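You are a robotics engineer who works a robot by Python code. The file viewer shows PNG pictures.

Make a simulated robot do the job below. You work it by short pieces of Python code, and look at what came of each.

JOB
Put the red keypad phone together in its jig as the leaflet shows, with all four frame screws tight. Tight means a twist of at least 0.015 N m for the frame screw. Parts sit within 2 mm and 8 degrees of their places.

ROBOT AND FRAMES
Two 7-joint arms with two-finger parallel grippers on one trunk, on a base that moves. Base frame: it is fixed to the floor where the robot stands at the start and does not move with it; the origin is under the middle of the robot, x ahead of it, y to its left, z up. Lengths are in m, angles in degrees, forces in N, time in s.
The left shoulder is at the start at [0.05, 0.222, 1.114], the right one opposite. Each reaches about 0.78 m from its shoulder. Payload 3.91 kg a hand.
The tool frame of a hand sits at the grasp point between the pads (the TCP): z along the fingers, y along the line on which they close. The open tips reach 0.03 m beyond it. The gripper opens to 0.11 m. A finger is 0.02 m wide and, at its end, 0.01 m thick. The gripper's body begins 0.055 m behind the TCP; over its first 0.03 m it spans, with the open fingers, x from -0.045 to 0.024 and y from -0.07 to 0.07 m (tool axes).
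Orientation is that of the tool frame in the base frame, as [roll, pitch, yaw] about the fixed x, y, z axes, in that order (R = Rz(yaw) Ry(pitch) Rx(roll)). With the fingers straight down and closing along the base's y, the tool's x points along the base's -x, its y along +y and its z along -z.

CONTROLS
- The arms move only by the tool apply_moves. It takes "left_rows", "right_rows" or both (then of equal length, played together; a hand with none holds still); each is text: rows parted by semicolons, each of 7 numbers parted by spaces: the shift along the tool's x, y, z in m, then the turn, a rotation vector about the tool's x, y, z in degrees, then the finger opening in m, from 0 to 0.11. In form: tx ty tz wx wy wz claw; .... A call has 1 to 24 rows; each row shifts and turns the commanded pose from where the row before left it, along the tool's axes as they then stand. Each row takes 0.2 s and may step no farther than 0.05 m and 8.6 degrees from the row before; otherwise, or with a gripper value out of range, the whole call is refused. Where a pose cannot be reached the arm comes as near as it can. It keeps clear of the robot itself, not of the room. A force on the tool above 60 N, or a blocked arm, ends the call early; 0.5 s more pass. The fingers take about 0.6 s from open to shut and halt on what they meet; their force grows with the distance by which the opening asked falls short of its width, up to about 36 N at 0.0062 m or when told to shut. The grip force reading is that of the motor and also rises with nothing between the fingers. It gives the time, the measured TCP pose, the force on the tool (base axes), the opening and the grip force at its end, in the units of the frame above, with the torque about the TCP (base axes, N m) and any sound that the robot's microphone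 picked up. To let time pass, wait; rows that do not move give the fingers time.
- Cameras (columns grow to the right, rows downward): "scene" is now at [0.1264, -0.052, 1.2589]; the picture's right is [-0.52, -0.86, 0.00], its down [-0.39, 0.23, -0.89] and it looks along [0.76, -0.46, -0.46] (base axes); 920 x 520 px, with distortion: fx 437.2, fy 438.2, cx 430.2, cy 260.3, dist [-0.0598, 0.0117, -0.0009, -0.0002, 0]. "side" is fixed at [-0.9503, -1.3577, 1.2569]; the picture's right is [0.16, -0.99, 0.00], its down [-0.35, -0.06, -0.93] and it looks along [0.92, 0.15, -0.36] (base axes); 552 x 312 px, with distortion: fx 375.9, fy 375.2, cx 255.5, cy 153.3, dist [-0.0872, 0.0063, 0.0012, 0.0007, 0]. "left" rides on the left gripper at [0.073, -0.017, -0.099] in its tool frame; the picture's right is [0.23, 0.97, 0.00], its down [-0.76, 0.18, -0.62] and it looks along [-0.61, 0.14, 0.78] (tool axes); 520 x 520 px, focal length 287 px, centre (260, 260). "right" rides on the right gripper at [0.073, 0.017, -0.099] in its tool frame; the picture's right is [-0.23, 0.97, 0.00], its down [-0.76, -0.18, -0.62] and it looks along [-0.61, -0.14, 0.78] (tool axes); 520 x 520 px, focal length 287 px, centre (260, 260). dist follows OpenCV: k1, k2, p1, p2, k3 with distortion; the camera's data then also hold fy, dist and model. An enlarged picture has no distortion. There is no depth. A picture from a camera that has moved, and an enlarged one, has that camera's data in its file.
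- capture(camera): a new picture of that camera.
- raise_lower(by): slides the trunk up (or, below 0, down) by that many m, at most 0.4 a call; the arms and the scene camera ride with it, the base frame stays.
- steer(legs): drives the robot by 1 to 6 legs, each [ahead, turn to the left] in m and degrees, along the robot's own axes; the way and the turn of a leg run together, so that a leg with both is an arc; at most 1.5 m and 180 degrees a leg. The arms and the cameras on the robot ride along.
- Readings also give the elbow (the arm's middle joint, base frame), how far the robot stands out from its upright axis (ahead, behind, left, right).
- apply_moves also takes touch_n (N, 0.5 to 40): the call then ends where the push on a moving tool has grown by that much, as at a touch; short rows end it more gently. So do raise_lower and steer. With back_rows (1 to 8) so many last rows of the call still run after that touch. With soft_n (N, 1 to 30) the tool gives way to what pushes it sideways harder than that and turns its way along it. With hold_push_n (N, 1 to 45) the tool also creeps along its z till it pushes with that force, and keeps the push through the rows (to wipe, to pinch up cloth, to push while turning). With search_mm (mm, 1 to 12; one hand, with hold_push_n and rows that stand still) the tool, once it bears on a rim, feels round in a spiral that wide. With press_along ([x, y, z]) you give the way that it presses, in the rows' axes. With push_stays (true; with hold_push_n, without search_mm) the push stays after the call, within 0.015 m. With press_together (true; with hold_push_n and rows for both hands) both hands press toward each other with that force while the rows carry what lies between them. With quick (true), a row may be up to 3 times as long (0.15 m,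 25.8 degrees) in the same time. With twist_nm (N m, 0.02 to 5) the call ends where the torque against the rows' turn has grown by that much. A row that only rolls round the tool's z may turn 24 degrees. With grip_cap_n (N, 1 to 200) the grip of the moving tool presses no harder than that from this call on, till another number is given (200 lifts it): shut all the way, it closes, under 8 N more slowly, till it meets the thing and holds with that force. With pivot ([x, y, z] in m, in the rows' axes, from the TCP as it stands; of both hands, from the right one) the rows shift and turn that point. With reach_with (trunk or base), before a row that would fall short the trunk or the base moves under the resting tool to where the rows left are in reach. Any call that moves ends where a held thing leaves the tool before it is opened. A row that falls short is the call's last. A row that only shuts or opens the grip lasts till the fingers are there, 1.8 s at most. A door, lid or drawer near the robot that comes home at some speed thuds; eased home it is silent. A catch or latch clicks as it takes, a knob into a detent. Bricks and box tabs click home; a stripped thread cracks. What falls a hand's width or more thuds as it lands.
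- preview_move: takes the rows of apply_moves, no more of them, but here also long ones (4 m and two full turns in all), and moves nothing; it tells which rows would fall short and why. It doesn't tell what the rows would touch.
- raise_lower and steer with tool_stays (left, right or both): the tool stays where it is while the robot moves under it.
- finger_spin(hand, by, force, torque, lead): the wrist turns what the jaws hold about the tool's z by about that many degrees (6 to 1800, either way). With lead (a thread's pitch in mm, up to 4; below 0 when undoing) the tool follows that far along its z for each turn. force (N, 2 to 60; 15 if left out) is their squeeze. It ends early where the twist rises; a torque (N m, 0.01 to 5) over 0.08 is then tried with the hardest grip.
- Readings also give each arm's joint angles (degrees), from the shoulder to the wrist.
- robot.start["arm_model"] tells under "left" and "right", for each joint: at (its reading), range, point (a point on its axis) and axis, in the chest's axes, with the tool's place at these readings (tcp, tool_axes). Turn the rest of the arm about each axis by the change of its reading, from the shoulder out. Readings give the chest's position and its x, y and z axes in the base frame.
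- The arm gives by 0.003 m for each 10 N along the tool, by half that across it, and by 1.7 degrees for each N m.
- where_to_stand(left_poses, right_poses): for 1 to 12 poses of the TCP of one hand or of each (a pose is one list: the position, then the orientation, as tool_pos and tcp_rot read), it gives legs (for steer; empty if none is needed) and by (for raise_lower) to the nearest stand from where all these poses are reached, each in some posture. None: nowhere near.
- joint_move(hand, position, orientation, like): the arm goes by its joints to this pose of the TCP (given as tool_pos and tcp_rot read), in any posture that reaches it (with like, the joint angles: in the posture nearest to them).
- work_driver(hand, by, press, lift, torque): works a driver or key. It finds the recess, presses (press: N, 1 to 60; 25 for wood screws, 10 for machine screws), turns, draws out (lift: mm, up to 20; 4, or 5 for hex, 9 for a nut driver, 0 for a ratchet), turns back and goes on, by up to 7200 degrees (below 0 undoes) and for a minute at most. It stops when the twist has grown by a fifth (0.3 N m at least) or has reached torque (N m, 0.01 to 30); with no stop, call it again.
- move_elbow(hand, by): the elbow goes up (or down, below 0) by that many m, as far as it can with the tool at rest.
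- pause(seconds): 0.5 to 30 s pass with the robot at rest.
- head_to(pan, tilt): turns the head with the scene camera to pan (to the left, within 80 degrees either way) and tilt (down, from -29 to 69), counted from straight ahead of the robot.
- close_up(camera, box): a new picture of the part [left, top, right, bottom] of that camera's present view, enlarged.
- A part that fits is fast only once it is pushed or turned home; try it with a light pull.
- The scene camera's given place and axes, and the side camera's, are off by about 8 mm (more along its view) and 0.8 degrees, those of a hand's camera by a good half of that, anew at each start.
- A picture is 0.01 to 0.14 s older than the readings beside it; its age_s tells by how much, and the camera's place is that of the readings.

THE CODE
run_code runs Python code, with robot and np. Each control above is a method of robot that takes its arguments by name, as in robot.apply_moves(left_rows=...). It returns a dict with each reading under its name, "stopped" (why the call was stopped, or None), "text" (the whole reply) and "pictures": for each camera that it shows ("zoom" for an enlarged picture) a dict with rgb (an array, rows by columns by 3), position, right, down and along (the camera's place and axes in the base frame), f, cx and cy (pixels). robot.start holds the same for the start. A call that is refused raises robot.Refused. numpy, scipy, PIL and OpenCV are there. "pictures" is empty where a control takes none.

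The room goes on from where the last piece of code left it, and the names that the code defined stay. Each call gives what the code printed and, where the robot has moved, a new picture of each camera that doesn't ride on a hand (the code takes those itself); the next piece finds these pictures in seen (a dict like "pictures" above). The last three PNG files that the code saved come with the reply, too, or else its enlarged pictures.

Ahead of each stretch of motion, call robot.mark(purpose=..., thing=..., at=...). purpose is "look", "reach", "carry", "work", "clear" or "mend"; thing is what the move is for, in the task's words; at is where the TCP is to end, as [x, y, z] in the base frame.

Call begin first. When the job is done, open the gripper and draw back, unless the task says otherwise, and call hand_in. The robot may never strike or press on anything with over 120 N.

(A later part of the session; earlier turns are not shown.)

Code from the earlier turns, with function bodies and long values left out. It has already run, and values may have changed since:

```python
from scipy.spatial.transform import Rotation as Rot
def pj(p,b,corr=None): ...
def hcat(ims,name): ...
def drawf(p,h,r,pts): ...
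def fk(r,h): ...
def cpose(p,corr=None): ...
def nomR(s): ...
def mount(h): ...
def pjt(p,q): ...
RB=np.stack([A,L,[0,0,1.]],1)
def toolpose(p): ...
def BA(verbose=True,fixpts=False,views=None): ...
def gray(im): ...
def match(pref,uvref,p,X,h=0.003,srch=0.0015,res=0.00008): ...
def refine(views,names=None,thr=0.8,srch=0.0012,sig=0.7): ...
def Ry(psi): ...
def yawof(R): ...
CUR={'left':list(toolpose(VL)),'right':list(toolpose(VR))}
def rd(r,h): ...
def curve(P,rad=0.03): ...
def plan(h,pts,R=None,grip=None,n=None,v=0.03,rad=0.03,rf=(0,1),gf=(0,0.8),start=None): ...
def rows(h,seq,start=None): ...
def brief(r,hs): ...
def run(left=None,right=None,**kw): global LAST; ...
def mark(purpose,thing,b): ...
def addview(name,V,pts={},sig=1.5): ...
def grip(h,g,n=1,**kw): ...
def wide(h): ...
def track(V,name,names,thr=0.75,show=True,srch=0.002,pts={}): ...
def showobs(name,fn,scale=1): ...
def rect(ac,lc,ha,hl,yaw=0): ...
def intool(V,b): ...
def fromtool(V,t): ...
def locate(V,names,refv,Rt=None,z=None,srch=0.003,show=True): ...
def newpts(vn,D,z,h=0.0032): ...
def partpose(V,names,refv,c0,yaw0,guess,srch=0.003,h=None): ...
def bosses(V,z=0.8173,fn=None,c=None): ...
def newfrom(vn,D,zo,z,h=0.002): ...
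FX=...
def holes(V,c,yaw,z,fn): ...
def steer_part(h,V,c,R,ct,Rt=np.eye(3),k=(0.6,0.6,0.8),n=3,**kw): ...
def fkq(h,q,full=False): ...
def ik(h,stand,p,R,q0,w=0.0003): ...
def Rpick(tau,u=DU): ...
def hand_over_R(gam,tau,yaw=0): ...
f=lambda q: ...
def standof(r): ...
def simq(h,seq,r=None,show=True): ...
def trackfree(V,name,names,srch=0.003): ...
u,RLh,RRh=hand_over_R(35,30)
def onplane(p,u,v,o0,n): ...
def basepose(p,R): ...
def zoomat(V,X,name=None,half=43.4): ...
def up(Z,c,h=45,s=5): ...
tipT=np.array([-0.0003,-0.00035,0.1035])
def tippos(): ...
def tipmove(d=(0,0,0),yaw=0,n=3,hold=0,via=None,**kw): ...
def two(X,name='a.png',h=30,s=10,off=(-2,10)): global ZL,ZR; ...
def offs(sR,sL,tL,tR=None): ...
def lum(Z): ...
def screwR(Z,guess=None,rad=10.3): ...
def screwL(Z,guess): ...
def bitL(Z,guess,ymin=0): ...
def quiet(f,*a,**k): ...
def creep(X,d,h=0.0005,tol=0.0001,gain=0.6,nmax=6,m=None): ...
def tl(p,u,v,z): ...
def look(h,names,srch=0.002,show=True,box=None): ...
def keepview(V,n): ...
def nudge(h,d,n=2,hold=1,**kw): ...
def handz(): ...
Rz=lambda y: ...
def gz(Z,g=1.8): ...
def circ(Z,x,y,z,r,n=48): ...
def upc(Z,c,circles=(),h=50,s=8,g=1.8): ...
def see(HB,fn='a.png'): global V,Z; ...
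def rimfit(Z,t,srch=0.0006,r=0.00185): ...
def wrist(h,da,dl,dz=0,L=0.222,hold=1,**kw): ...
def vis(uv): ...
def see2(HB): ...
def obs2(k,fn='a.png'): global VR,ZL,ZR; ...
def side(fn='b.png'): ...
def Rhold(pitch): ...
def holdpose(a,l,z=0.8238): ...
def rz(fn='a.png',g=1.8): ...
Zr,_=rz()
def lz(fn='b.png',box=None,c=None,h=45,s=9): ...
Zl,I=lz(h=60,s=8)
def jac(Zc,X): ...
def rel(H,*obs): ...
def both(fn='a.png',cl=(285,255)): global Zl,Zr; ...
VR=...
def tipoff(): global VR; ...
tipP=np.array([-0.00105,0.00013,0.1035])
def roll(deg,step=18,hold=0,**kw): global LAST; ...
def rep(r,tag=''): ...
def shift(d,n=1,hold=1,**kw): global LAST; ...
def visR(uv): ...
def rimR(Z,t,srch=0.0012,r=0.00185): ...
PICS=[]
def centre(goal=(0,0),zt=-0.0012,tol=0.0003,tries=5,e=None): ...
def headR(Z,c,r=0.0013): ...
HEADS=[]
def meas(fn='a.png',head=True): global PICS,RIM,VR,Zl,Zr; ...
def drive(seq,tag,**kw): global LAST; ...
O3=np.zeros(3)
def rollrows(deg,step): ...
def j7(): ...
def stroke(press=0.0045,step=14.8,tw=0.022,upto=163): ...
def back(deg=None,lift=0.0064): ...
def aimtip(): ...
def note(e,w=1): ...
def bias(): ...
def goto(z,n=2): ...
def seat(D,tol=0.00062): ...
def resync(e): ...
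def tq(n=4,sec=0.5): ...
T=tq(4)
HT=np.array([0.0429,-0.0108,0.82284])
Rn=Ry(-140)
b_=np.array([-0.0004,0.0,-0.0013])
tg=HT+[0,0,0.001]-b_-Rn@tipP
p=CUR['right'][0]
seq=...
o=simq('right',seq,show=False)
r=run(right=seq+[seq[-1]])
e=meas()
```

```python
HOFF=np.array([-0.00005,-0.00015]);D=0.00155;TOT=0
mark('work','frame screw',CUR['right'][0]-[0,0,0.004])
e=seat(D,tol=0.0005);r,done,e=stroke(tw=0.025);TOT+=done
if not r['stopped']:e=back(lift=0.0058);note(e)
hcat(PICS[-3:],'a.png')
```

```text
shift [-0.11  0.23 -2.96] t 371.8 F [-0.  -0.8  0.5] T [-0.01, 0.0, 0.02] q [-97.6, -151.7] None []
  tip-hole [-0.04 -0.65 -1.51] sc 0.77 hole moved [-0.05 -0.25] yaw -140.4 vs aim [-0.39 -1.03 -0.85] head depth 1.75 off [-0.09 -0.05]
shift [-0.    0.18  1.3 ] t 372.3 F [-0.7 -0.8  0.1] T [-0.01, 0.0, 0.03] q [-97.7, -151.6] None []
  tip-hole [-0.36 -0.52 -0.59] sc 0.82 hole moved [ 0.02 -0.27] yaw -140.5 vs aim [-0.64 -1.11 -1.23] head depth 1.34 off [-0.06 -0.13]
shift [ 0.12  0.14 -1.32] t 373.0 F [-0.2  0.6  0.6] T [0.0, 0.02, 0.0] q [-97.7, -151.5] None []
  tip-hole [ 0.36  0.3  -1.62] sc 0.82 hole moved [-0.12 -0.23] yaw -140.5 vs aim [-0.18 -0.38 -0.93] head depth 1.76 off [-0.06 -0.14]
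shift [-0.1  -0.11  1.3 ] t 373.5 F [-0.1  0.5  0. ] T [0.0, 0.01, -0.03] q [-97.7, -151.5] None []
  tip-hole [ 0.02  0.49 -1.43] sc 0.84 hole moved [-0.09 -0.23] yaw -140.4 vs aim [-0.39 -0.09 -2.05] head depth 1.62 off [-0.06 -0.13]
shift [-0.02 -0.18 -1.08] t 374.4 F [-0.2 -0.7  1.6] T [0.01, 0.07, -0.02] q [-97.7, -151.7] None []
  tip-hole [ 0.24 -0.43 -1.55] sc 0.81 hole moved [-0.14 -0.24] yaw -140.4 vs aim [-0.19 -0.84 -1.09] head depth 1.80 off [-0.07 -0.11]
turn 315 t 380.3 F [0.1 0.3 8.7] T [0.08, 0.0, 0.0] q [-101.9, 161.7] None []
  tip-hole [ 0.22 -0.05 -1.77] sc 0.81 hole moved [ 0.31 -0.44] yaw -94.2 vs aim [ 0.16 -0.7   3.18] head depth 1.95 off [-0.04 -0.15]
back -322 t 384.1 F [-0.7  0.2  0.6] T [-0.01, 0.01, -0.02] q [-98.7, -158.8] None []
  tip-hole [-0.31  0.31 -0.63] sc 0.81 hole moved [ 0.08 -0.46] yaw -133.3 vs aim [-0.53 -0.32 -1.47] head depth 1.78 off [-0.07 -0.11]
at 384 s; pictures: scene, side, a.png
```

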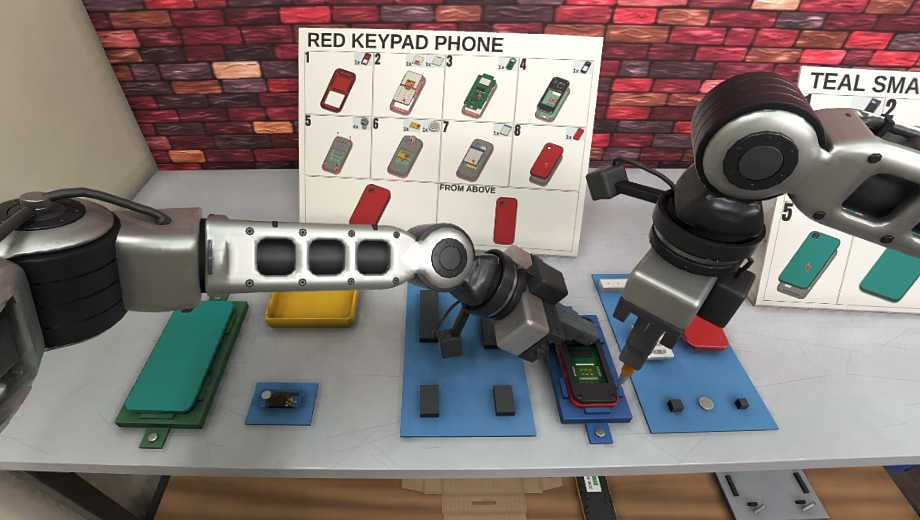

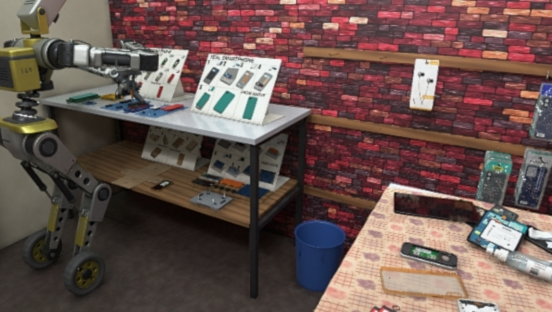

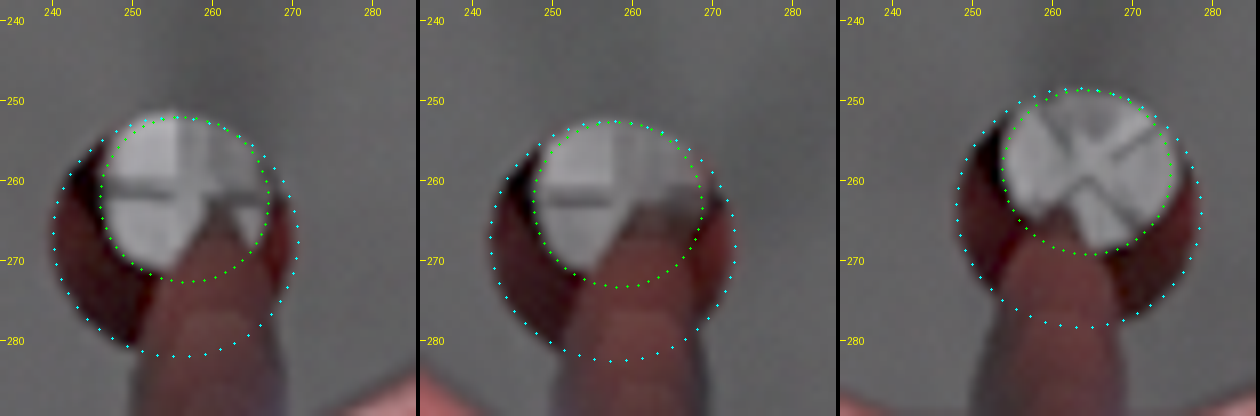

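```python
for i in range(2):
    D=0.00155+TOT/360*0.0003
    e=seat(D,tol=0.00065);r,done,e=stroke(press=0.0042,tw=0.025);TOT+=done
    if r['stopped']:break
    e=back(lift=0.0058);note(e)
hcat(PICS[-3:],'a.png');print(TOT)
```

```text
shift [ 0.07 -0.12 -1.57] t 384.7 F [ 0.4 -0.2 -0.1] T [-0.02, -0.02, -0.01] q [-98.6, -159.1] None []
  tip-hole [ 0.52 -0.61 -1.61] sc 0.56 hole moved [ 0.11 -0.38] yaw -133.2 vs aim [ 0.26 -1.04 -0.89] head depth 1.89 off [-0.1  -0.06]
shift [-0.13  0.11  1.16] t 385.2 F [ 0.1 -0.3  0.7] T [0.04, 0.02, 0.03] q [-98.7, -159.0] None []
  tip-hole [ 0.47 -0.59 -0.58] sc 0.66 hole moved [ 0.06 -0.49] yaw -133.2 vs aim [ 0.28 -1.24 -1.02] head depth 2.02 off [-0.08 -0.1 ]
shift [-0.11  0.09 -1.37] t 385.9 F [ 0.1 -0.5  0.1] T [0.02, 0.02, 0.0] q [-98.6, -159.0] None []
  tip-hole [ 0.35 -0.44 -1.73] sc 0.69 hole moved [ 0.06 -0.47] yaw -133.2 vs aim [ 0.27 -1.16 -0.8 ] head depth 2.02 off [-0.09 -0.07]
turn 322 t 391.5 F [ 0.2 -0.5  7.9] T [-0.03, 0.03, 0.01] q [-103.0, 162.4] None []
  tip-hole [ 0.45  0.09 -2.2 ] sc 0.85 hole moved [ 0.21 -0.66] yaw -94.8 vs aim [ 0.47 -0.85  2.93] head depth 2.89 off [-0.11 -0.12]
back -322 t 395.6 F [-0.3  1.   0. ] T [-0.02, 0.01, -0.01] q [-98.8, -159.4] None []
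  tip-hole [-0.09 -0.24 -0.45] sc 0.74 hole moved [ 0.03 -0.44] yaw -132.8 vs aim [-0.19 -0.92 -1.12] head depth 1.94 off [-0.06 -0.14]
shift [ 0.01  0.02 -1.9 ] t 396.2 F [ 0.9 -0.1 -0.2] T [-0.02, 0.01, 0.02] q [-98.7, -159.3] None []
  tip-hole [-0.34  0.07 -2.01] sc 0.79 hole moved [ 0.06 -0.44] yaw -132.8 vs aim [-0.42 -0.63 -0.78] head depth 1.92 off [-0.05 -0.15]
turn 322 t 402.0 F [-1.2 -0.4  9.2] T [0.05, 0.14, 0.03] q [-103.0, 162.4] None []
  tip-hole [-0.28 -0.12 -2.41] sc 0.78 hole moved [ 0.23 -0.6 ] yaw -94.9 vs aim [-0.25 -1.02  3.02] head depth 2.47 off [-0.02 -0.16]
back -322 t 405.9 F [ 0.8 -0.4 -1.2] T [0.0, 0.0, -0.01] q [-99.8, -159.7] None []
  tip-hole [-0.53  0.01 -0.43] sc 0.67 hole moved [ 0.04 -0.64] yaw -132.7 vs aim [-0.63 -0.9  -0.8 ] head depth 2.44 off [-0.03 -0.18]
959.0
at 406 s; pictures: scene, side, a.png
```

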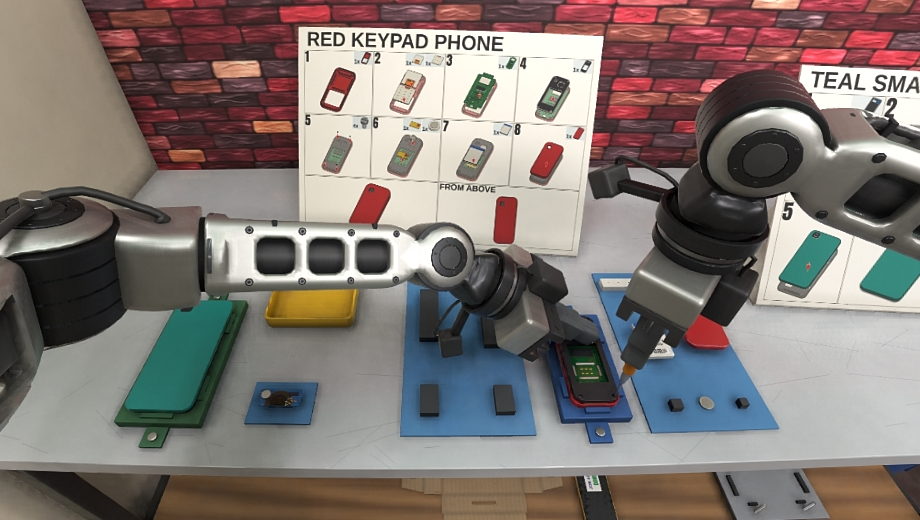

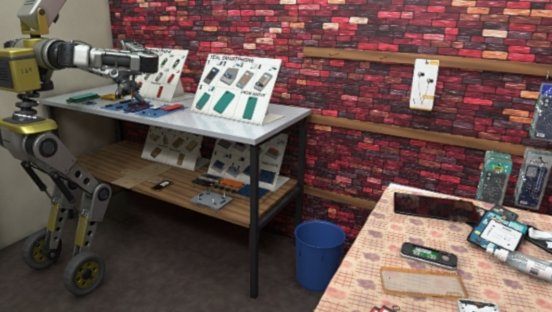

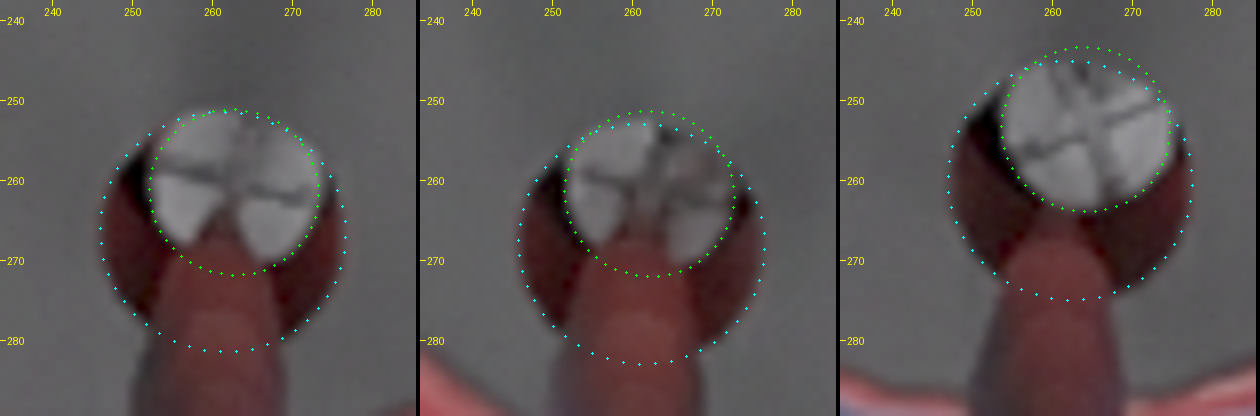

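```python
def finish(first=190):
    global TOT
    r,done=drive([(np.array([0,0,-0.0023]),0)]*2+rollrows(first,9),'turn',twist_nm=0.022);TOT+=done
    while not r['stopped'] and j7()<158:
        r,done=drive(rollrows(min(120,164-j7()),5),'turn',twist_nm=0.022);TOT+=done
    e=meas();print(TOT);return r,e
D=0.00155+TOT/360*0.0003
e=seat(D,tol=0.00055);r,e=finish()
```

```text
shift [ 0.09 -0.03 -1.95] t 406.6 F [ 0.2 -0.7 -0.1] T [0.01, -0.03, 0.03] q [-99.6, -159.6] None []
  tip-hole [ 0.07  0.06 -2.51] sc 0.76 hole moved [ 0.08 -0.68] yaw -132.7 vs aim [-0.08 -0.86 -0.93] head depth 2.48 off [-0.07 -0.1 ]
turn 190 t 412.2 F [-0.7 -0.1 10.5] T [0.02, 0.05, 0.0] q [-101.5, 30.1] None []
turn 120 t 417.3 F [-1.1 -0.2 10.5] T [-0.04, 0.14, -0.02] q [-103.3, 150.2] None []
turn 14 t 418.1 F [-0.9 -0.8 10.3] T [-0.08, 0.08, 0.0] q [-103.9, 163.7] None []
  tip-hole [ 0.06  0.03 -2.8 ] sc 0.67 hole moved [ 0.21 -0.71] yaw -95.9 vs aim [-0.02 -0.95  3.39] head depth 2.62 off [ 0.06 -0.2 ]
1282.8
at 418 s; pictures: scene, side, a.png
```

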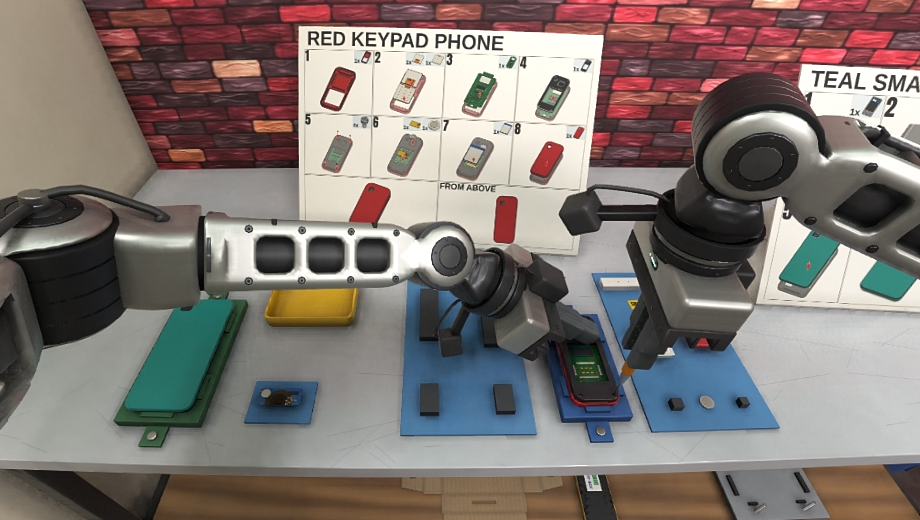

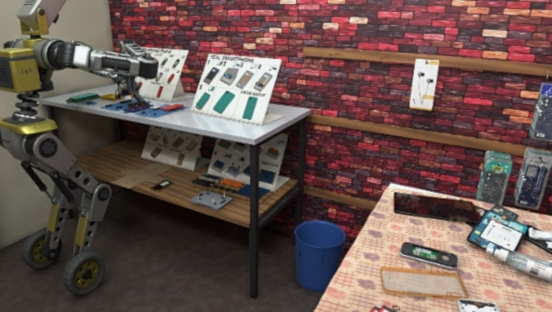

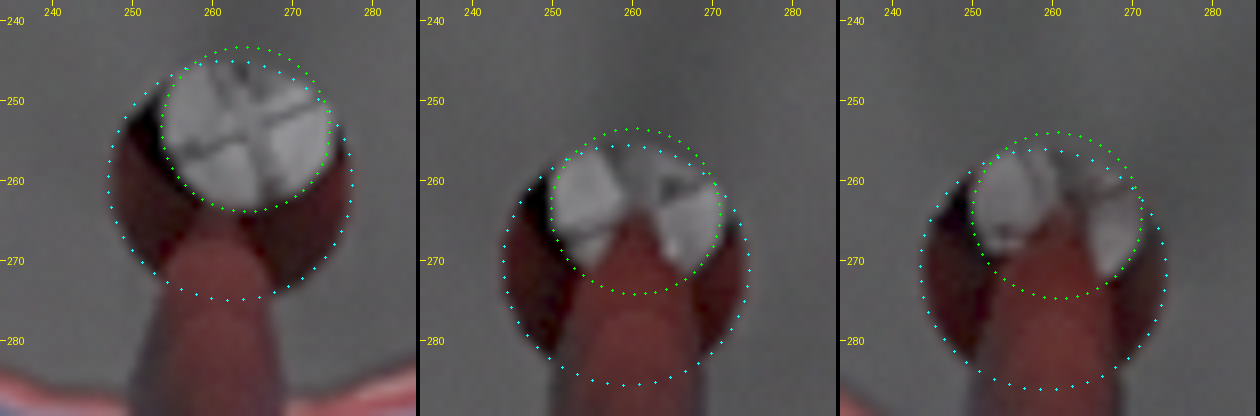

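```python
def rep(r,tag=''):
    F=r.get('right_mean force') or r['right_wrist_force']
    extra=[l for l in r['text'].split('\n') if not l.startswith(('t:','left','right','trunk travel','robot x','stands out','chest','head pan','stopped in'))]
    print(tag,'t',r['t'],'F',(RB.T@np.array(F)).round(1),'T',r['right_torque'],'q',r['right_joint angles'][5:],r['stopped'],extra)
e=back(210,lift=0.0062);note(e)
D=0.0026
e=seat(D,tol=0.0005)
r,done=drive([(np.array([0,0,-0.0023]),0)]*2+rollrows(110,5),'turn',twist_nm=0.022);TOT+=done;e=meas()
```

```text
back -210 t 421.1 F [-0.2  0.1  0.2] T [-0.02, 0.0, -0.03] q [-101.5, -46.3] None []
  tip-hole [-0.45 -1.27 -0.77] sc 0.59 hole moved [-0.04  0.  ] yaw 113.5 vs aim [-0.6  -1.62 -0.78] head depth 2.77 off [ 0.23 -0.12]
shift [ 0.39  1.09 -2.21] t 421.9 F [-0.2 -0.4  1.8] T [-0.05, 0.02, 0.01] q [-101.5, -46.1] None []
  tip-hole [ 0.04 -0.07 -2.6 ] sc 0.67 hole moved [ 0.08 -0.08] yaw 113.5 vs aim [-0.38 -1.59 -0.4 ] head depth 2.19 off [ 0.04 -0.14]
turn 110 t 429.6 F [ 0.4 -2.2 11.7] T [-0.22, 0.08, 0.03] q [-104.0, 63.9] None []
  tip-hole [ 0.47 -0.13 -3.54] sc 0.63 hole moved [ 0.52 -0.27] yaw 3.5 vs aim [ 0.34 -1.92  3.26] head depth 2.77 off [-0.05 -0.16]
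at 430 s; pictures: scene, side, a.png
```

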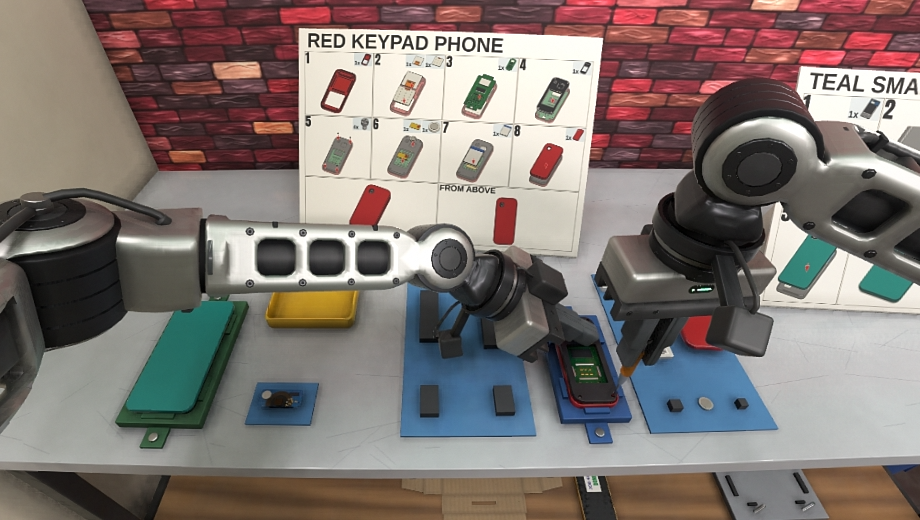

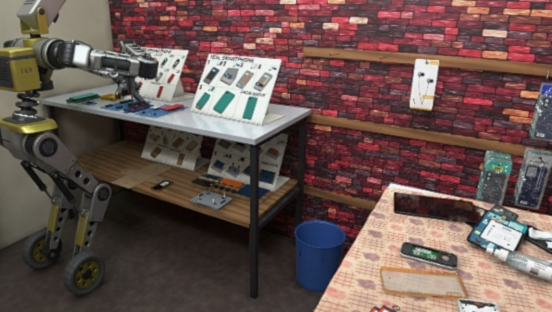

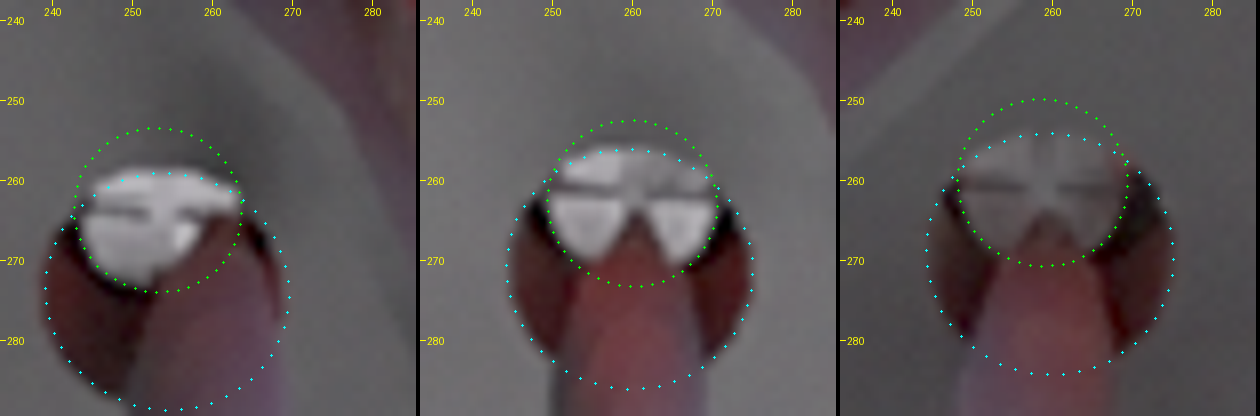

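```python
T=tq(5)
```

```text
Tz [-0.02, 0.02, 0.0, -0.02, 0.01] mean -0.002 F [-0.58, -1.44, 10.9]
at 432 s; pictures: scene, side
```

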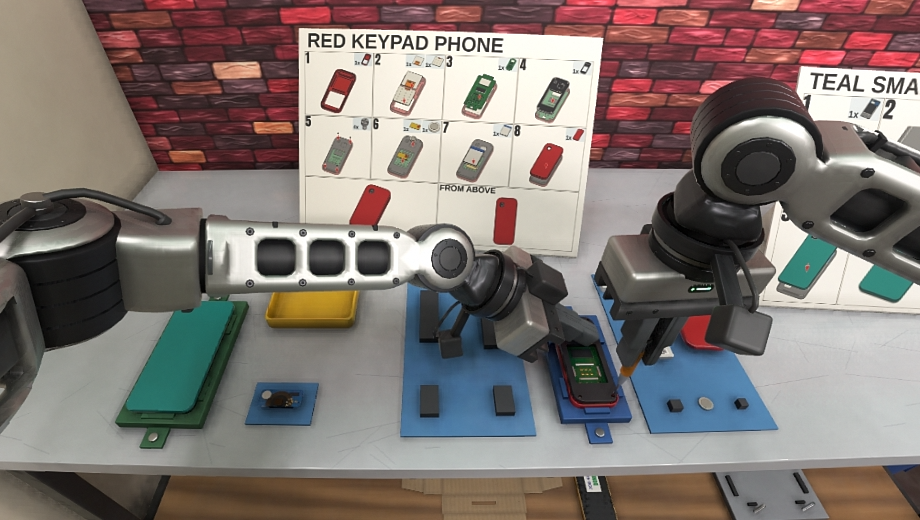

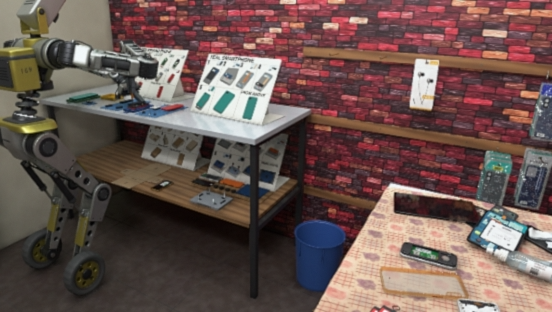

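```python
r,done=drive([(np.array([0,-0.0006,0.0003]),0)]+rollrows(164-j7(),6),'turn',twist_nm=0.022);TOT+=done;e=meas();print(TOT)
```

```text
turn 56 t 436.7 F [-0.3  0.3  1.4] T [0.02, 0.01, -0.01] q [-102.6, 119.6] stopped in row 11 (right hand): the torque grew by the amount asked; the commanded pose is now the measured one []
  tip-hole [ 0.16 -0.02 -3.59] sc 0.65 hole moved [ 0.12 -0.67] yaw -51.9 vs aim [-0.43 -1.52  2.91] head depth 2.91 off [ 0.02 -0.13]
1448.3195324771962
at 437 s; pictures: scene, side, a.png
```

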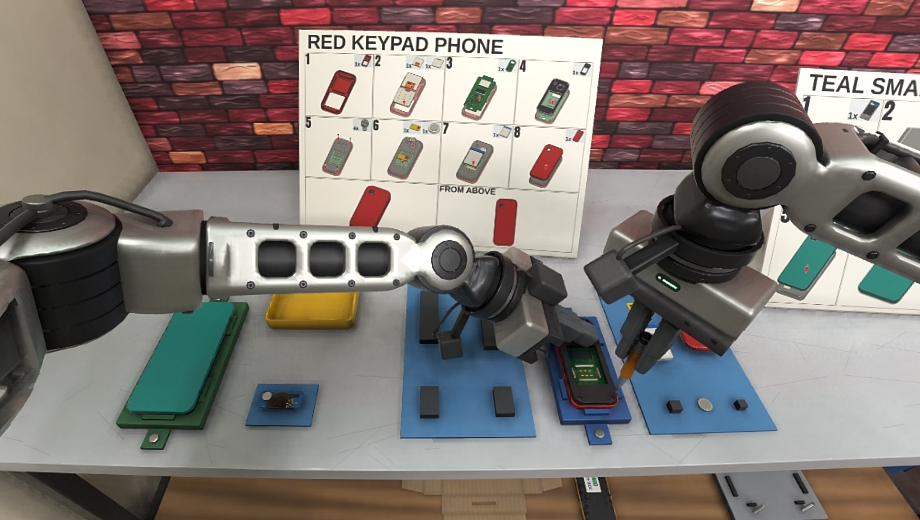

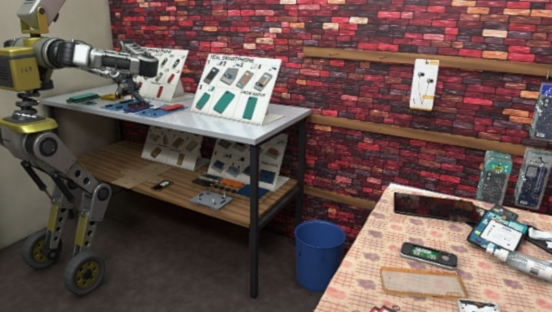

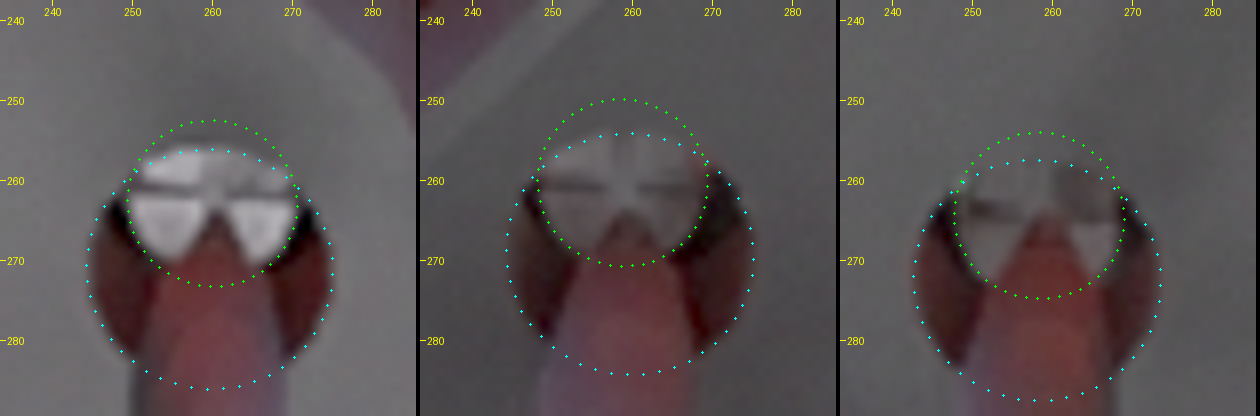

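```python
def confirm(e):
    resync(e+[0,0,-0.0004])
    r,done=drive([(np.array([0,0,-0.0022]),0)]*2+[(O3,0)]+rollrows(30,2.5),'try',twist_nm=0.022);e=meas();return r,e
r,e=confirm(e)
```

```text
try 1 t 438.1 F [-0.5 -0.5  1.1] T [-0.03, -0.03, -0.03] q [-102.7, 120.8] stopped in row 5 (right hand): the torque grew by the amount asked; the commanded pose is now the measured one []
  tip-hole [ 0.77 -0.06 -3.28] sc 0.61 hole moved [ 0.2  -0.67] yaw -53.1 vs aim [ 0.46 -1.22  3.99] head depth 2.78 off [-0.01 -0.14]
at 438 s; pictures: scene, side, a.png
```

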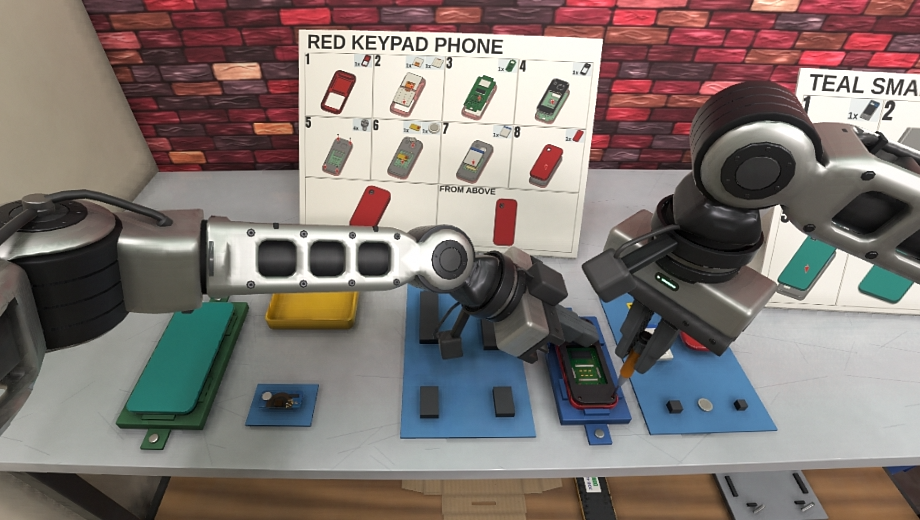

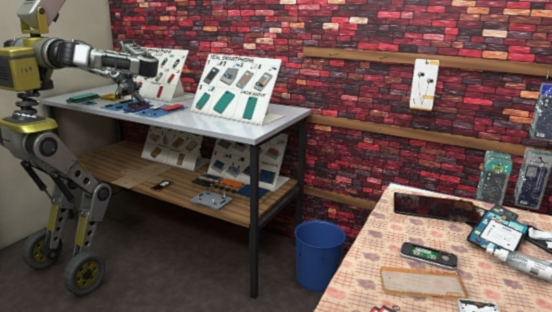

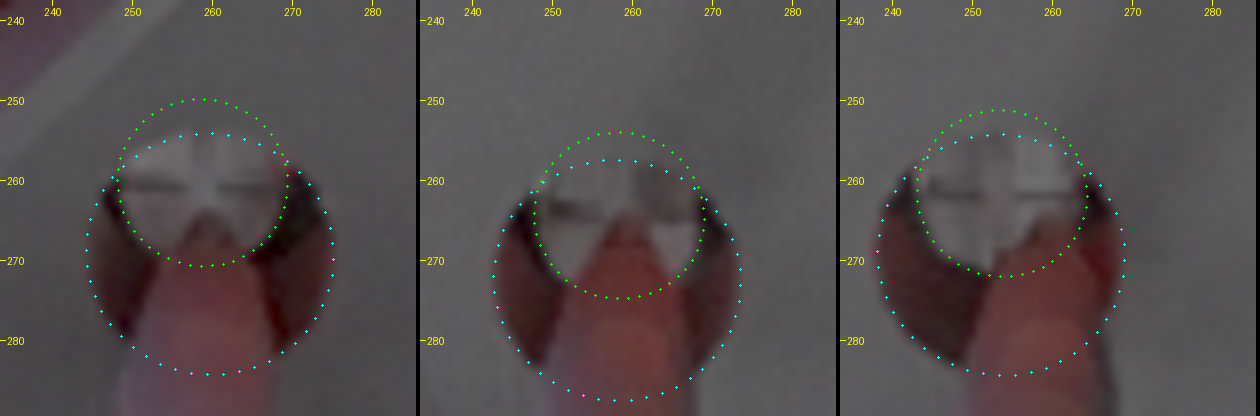

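```python
resync(e+[0,0,-0.0002])
def rollseq(p,R,deg,step=23):
    n=int(np.ceil(abs(deg)/step));return [(p,R@Rot.from_euler('z',deg*(i+1)/n,degrees=True).as_matrix(),0.0) for i in range(n)]
HT=np.array([0.0431,0.0238,0.82284]);HOFF=np.array([0,-0.00013]);b_=np.array([-0.0004,-0.0006,-0.0010])
p,R=CUR['right'];Rn=Ry(-128)
tg=HT+[0,0,0.001]-b_-Rn@tipP
s1=plan('right',[p+[0,0,0.013]],n=3)
s2=rollseq(s1[-1][0],R,-((yawof(Rn)-yawof(R))%360))
s3=plan('right',[np.r_[tg[:2],s1[-1][0][2]],tg],R=Rn,rad=0.007,n=5,start=s2[-1][:2])
pl=CUR['left'][0]
sl=plan('left',[pl+[0,0.008,0.03],np.array([0.11,0.20,0.935])],R=RLh,grip=0.03,rad=0.025,v=0.025,rf=(0.2,1),gf=(0.3,0.9))
mark('reach','frame screw',tg)
r=run(left=sl,right=s1+s2+s3+[s3[-1]]);print(r['right_joint angles'],r['left_elbow'])
BS=[(230,b_,0.7)]
e=meas();note(e)
```

```text
left t 442.7 pos [109.4 199.2 939.1] yaw -89.6 z [ 0.009 -0.908 -0.418] F [0.4, 1.3, -0.3]  w 0.0303 gf 0.1
right t 442.7 pos [ 46.1  23.3 927.8] yaw -128.2 z [ 0.002  0.008 -1.   ] F [0.0, 0.0, -0.2]  w 0.0105 gf 35.8
stopped None ["left joints allow a turn about the tool's z of: [120.0, -260.0]", "right joints allow a turn about the tool's z of: [330.0, -10.0]"] [0.4404, -0.1891, -21.7] [0.4387, -0.1856, 1.1099]
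[76.7, 44.0, -73.2, 119.2, 85.2, -100.7, -158.7] [0.8382, 0.1128, 1.0442]
  tip-hole [ 1.12 -0.55  0.82] sc 0.64 hole moved [-0.02 -0.34] yaw -128.3 vs aim [ 0.67 -1.39 -1.19] head depth 1.29 off [-0.09  0.02]
at 443 s; pictures: scene, side, a.png
```

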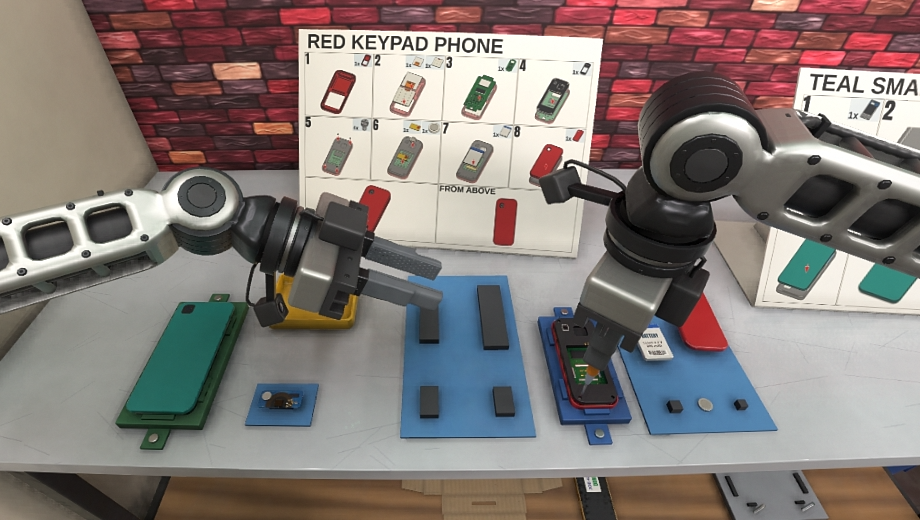

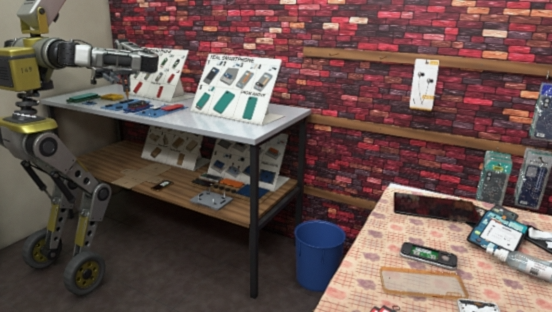

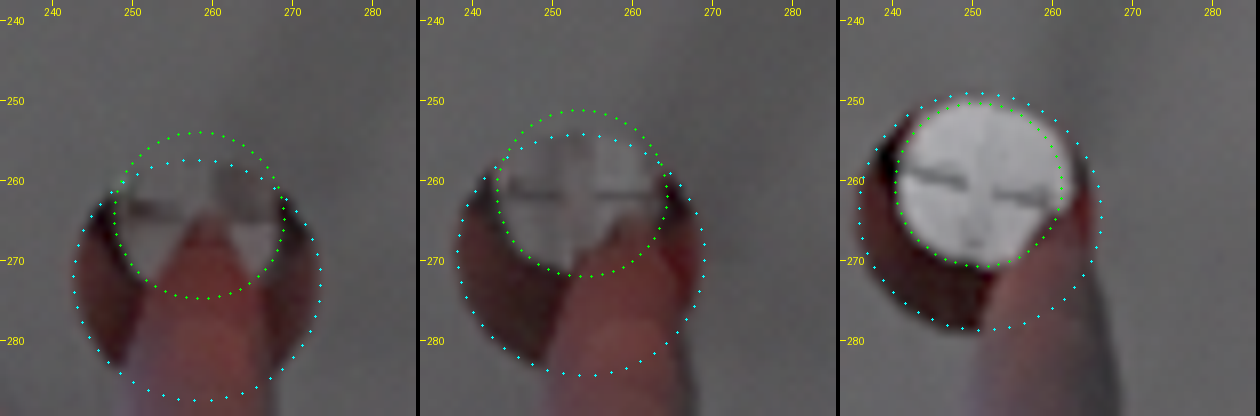

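```python
VL=look('left',FX,srch=0.004,box=[60,60,460,400])
ZL=zoomat(VL,HT+[0,0,0.001]);c=pj(ZL,HT+[0,0,0.002])
hcat([up(gz(Zr,1.8),(255,264),25,12),up(gz(ZL,1.8),c,25,12)],'a.png')
print(pjt(Zr,RIM))
```

```text
L151 1 marks rms 0.5 tool [109.04 199.58 935.02] yaw -89.58 [ 0.0082 -0.9072 -0.4207] vs aim [-0.96 -0.42  0.02]
[251.0359 264.0743]
at 443 s; pictures: a.png
```

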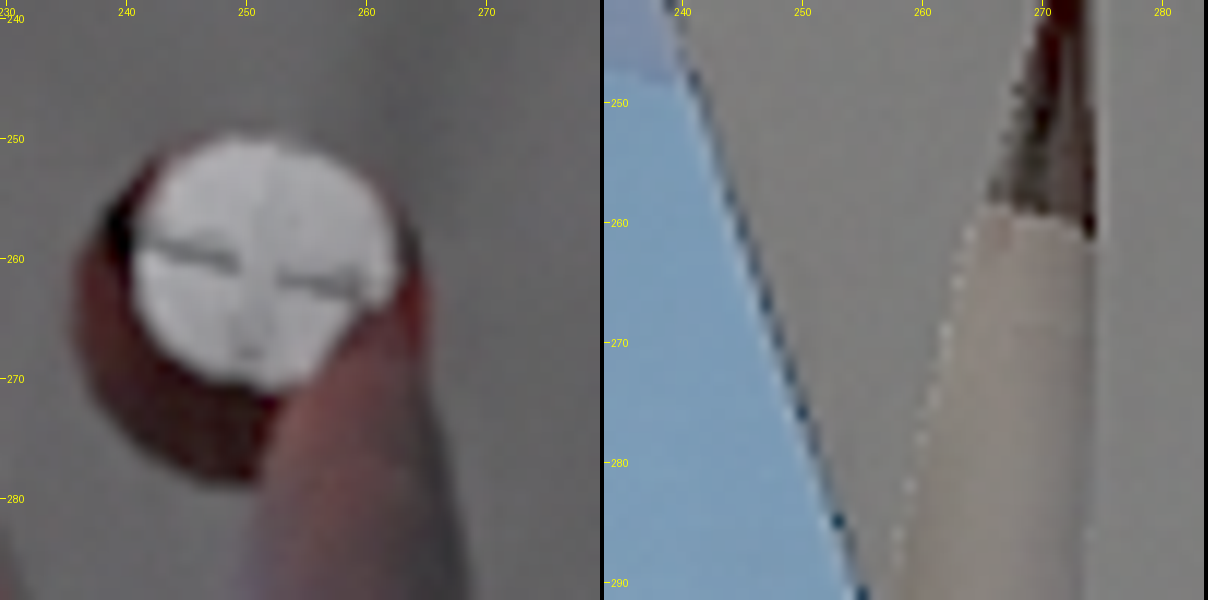

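```python
hcat([up(gz(ZL,1.8),(270,245),28,12)],'a.png')
```

```text
at 443 s; pictures: a.png
```

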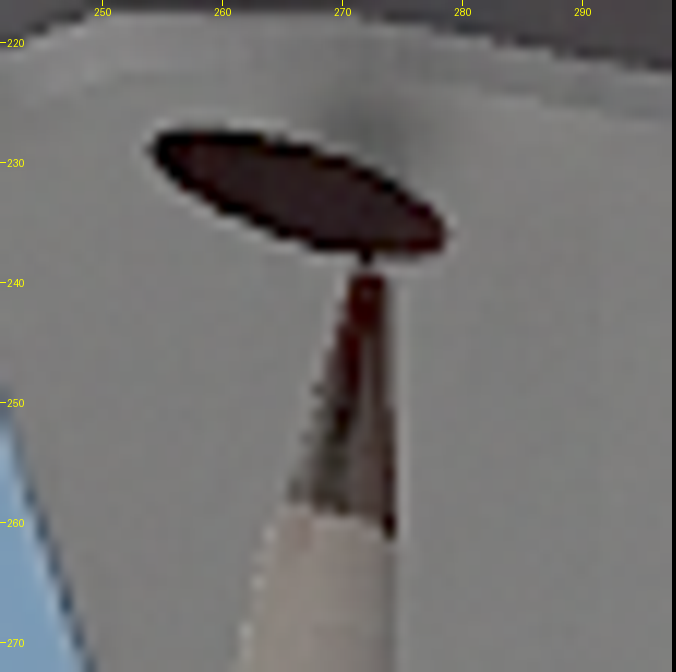

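```python
Zr['e']=VR['e']
d_=rel(HT+[0,0,0.001],(ZL,(266.4,232.5),(272.2,239.3)),(Zr,(250.8,264.2),(260.3,263.8)));print(e*1000)
hcat([up(gz(Zr,1.3),(260,300),60,6)],'a.png')
```

```text
tip-hole [ 0.89 -0.77  0.46] res [ 0.2 -0.  -0.1  0.2]
[ 1.1224 -0.5473  0.8171]
at 443 s; pictures: a.png
```

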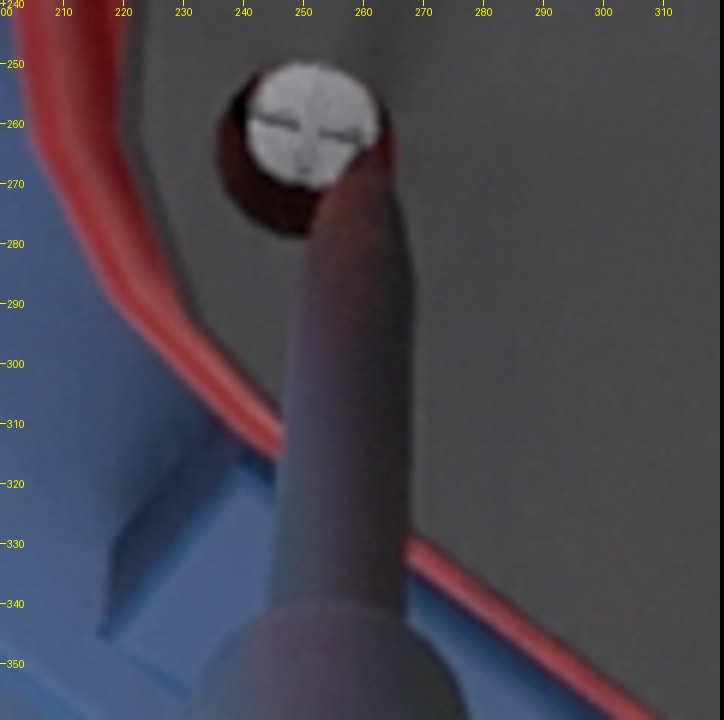

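```python
APEX=[260.1,263.5]
def meas(fn='a.png',head=True):
    "tip minus hole centre, bench axes; the hole by its rim in the right camera"
    global VR,Zr,Zl,PICS,RIM,DEPTH
    VR=look('right',FX,srch=0.003,show=False);q,Q=toolpose(VR);Zr,_=rz(None)
    th_=intool(VR,HT);c,s=rimR(Zr,th_);RIM=c
    tipV=tl(Zr,*APEX,tipT[2]);e=Q@(tipV-c)
    hc=headR(Zr,c,0.00127);cam=mount('right')[0];ray=Q@((c-cam)/(c-cam)[2]);off=Q@(hc-c);HEADS.append((off[:2],ray[:2]))
    DEPTH=-(off[:2]-HOFF)@ray[:2]/(ray[:2]@ray[:2])
    print('  tip-hole',(e*1000).round(2),'sc %.2f'%s,'hole moved',((Q@(c-th_))[:2]*1000).round(2),'yaw %.1f'%yawof(Q),'head depth %.2f'%(DEPTH*1000),'off',((off[:2]+DEPTH*ray[:2])*1000).round(2))
    I=upc(Zr,(260,264),[(*c,0.00185),(*hc,0.00127)],h=26,s=8);PICS.append(I)
    if fn:hcat(PICS[-3:],fn)
    return e
HT[2]=0.8232;HOFF=np.array([-0.0001,-0.00008]);TOT=0
BS=[(230,np.array([0.0,-0.0008,-0.0014]),0.7)]
e=meas(None);note(e)
mark('work','frame screw',CUR['right'][0]-[0,0,0.004])
for i in range(2):
    D=0.0015+TOT/360*0.0003
    e=seat(D,tol=0.00062);r,done,e=stroke(press=0.004,tw=0.025);TOT+=done
    if r['stopped']:break
    e=back(lift=0.0058);note(e)
hcat(PICS[-3:],'a.png');print(TOT)
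```

```text
tip-hole [ 0.89 -0.74  0.45] sc 0.65 hole moved [ 0.1  -0.26] yaw -128.3 head depth 1.43 off [-0.14 -0.02]
shift [-0.81  0.46 -2.27] t 443.7 F [ 0.6  0.7 -0.4] T [0.01, -0.04, 0.01] q [-99.8, -158.6] None []
  tip-hole [ 0.82 -0.03 -1.45] sc 0.77 hole moved [-0.04 -0.3 ] yaw -128.2 head depth 1.51 off [-0.13 -0.04]
shift [-0.31 -0.02  1.3 ] t 444.3 F [-0.1  0.5 -0.2] T [0.02, 0.0, -0.02] q [-99.9, -158.5] None []
  tip-hole [ 0.04 -0.21 -0.14] sc 0.85 hole moved [ 0.05 -0.29] yaw -128.3 head depth 1.31 off [-0.1  -0.09]
shift [-0.05  0.05 -1.47] t 445.0 F [-0.3 -0.2 -0.3] T [0.01, 0.02, 0.03] q [-99.9, -158.5] None []
  tip-hole [ 0.26 -0.06 -0.94] sc 0.89 hole moved [ 0.01 -0.31] yaw -128.3 head depth 1.44 off [-0.11 -0.07]
turn 322 t 450.6 F [-0.2  0.8  7.3] T [-0.01, 0.04, 0.02] q [-101.6, 162.7] None []
  tip-hole [-0.05  0.16 -2.21] sc 0.77 hole moved [ 0.24 -0.24] yaw -89.4 head depth 1.52 off [-0.04 -0.1 ]
back -323 t 454.7 F [ 0.  -0.3 -0.6] T [0.03, -0.02, -0.03] q [-97.5, -159.4] None []
  tip-hole [-0.36 -0.19  0.52] sc 0.73 hole moved [ 0.15 -0.14] yaw -127.0 head depth 1.39 off [-0.07 -0.12]
shift [-0.01  0.02 -2.44] t 455.4 F [ 0.6 -0.3  0. ] T [0.01, 0.01, -0.02] q [-97.3, -159.5] None []
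  tip-hole [-0.24  0.3  -2.  ] sc 0.87 hole moved [ 0.15 -0.24] yaw -127.0 head depth 1.83 off [-0.05 -0.15]
turn 323 t 461.8 F [-1.2 -0.2  9.2] T [0.05, 0.13, 0.02] q [-103.1, 161.8] None []
  tip-hole [-0.1   0.01 -2.38] sc 0.79 hole moved [ 0.26 -0.3 ] yaw -89.1 head depth 2.00 off [-0.02 -0.1 ]
back -322 t 465.7 F [0.2 0.7 0. ] T [0.0, 0.04, 0.0] q [-98.7, -159.1] None []
  tip-hole [ 0.05  0.88 -0.36] sc 0.69 hole moved [ 0.13 -0.1 ] yaw -127.5 head depth 1.82 off [-0.03 -0.18]
644.0000000000002
at 466 s; pictures: scene, side, a.png
```

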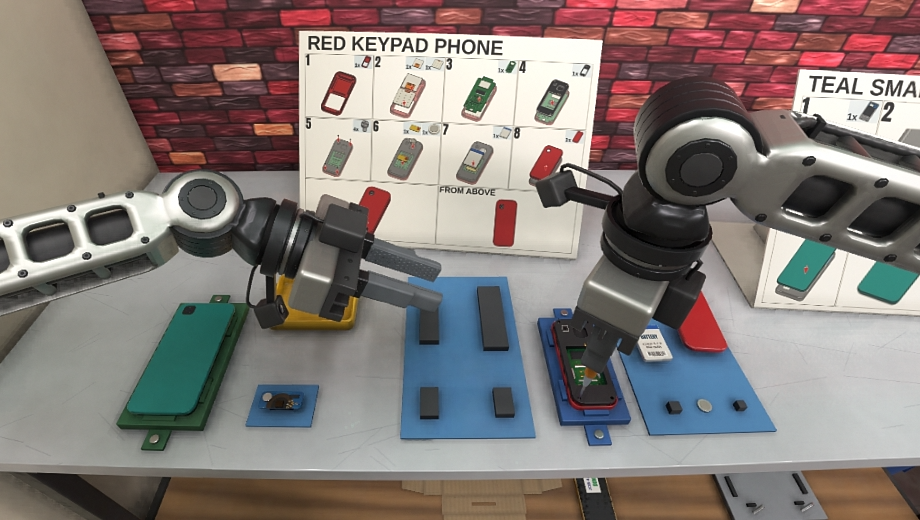

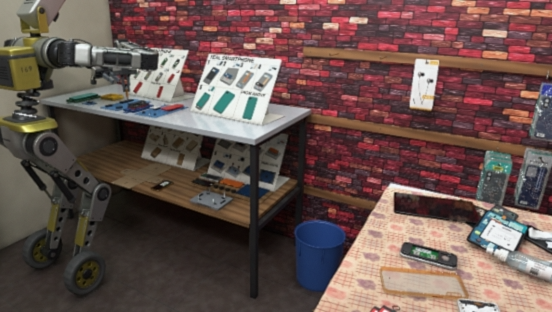

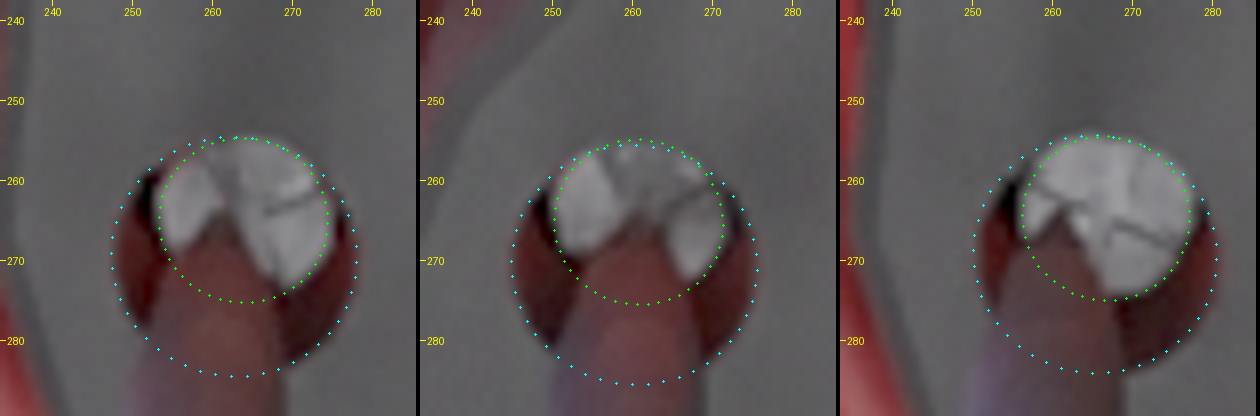

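```python
HOFF=np.array([-0.00004,-0.00014])
D=0.0019
e=seat(D,tol=0.00062);r,done,e=stroke(press=0.004,tw=0.022);TOT+=done
if not r['stopped']:
    e=back(lift=0.0058);note(e);D=0.00217
    e=seat(D,tol=0.00062)
    r,done=drive([(np.array([0,0,-0.002]),0)]*2+rollrows(180,10),'turn',twist_nm=0.022);TOT+=done
    if not r['stopped']:r,done=drive(rollrows(163-j7(),7),'turn',twist_nm=0.022);TOT+=done
    e=meas(None)
    if not r['stopped']:e=back(lift=0.0058);note(e)
hcat(PICS[-3:],'a.png');print(TOT)
```

```text
shift [ 0.03 -0.28 -1.93] t 466.3 F [-0.6 -0.1 -0.7] T [0.01, -0.02, 0.03] q [-98.6, -159.1] None []
  tip-hole [ 0.23  0.02 -1.85] sc 0.78 hole moved [ 0.06 -0.28] yaw -127.7 head depth 1.98 off [-0.08 -0.09]
turn 322 t 472.3 F [-0.8 -0.3  7.3] T [0.03, 0.02, 0.06] q [-104.5, 162.2] None []
  tip-hole [-0.02  0.02 -3.29] sc 0.77 hole moved [-0.03 -0.38] yaw -89.2 head depth 2.36 off [-0.12 -0.12]
back -322 t 476.4 F [-0.3 -0.  -0.1] T [0.06, -0.01, -0.01] q [-97.0, -159.0] None []
  tip-hole [-0.1   0.52 -0.37] sc 0.63 hole moved [ 0.04 -0.56] yaw -127.6 head depth 2.15 off [-0.06 -0.12]
shift [ 0.01 -0.14 -2.1 ] t 477.0 F [ 0.3 -0.1  1.7] T [0.01, -0.03, 0.02] q [-96.8, -158.9] None []
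  tip-hole [-0.26  0.25 -2.6 ] sc 0.76 hole moved [-0.01 -0.6 ] yaw -127.7 head depth 2.14 off [-0.06 -0.11]
turn 180 t 482.2 F [ 0.2 -1.1  8.1] T [-0.05, -0.01, 0.01] q [-100.0, 20.8] None []
turn 142 t 486.7 F [-0.8 -0.6  9. ] T [-0.01, 0.08, 0.02] q [-103.3, 162.5] None []
  tip-hole [-0.32  0.05 -3.04] sc 0.59 hole moved [ 0.03 -0.74] yaw -89.4 head depth 2.83 off [-0.04 -0.14]
back -322 t 490.8 F [-0.8  0.  -0.1] T [0.01, 0.02, -0.01] q [-97.8, -159.5] None []
  tip-hole [-0.09 -0.04 -0.86] sc 0.56 hole moved [ 0.01 -0.71] yaw -127.1 head depth 2.25 off [-0.08 -0.08]
1288.3000000000004
at 491 s; pictures: scene, side, a.png
```

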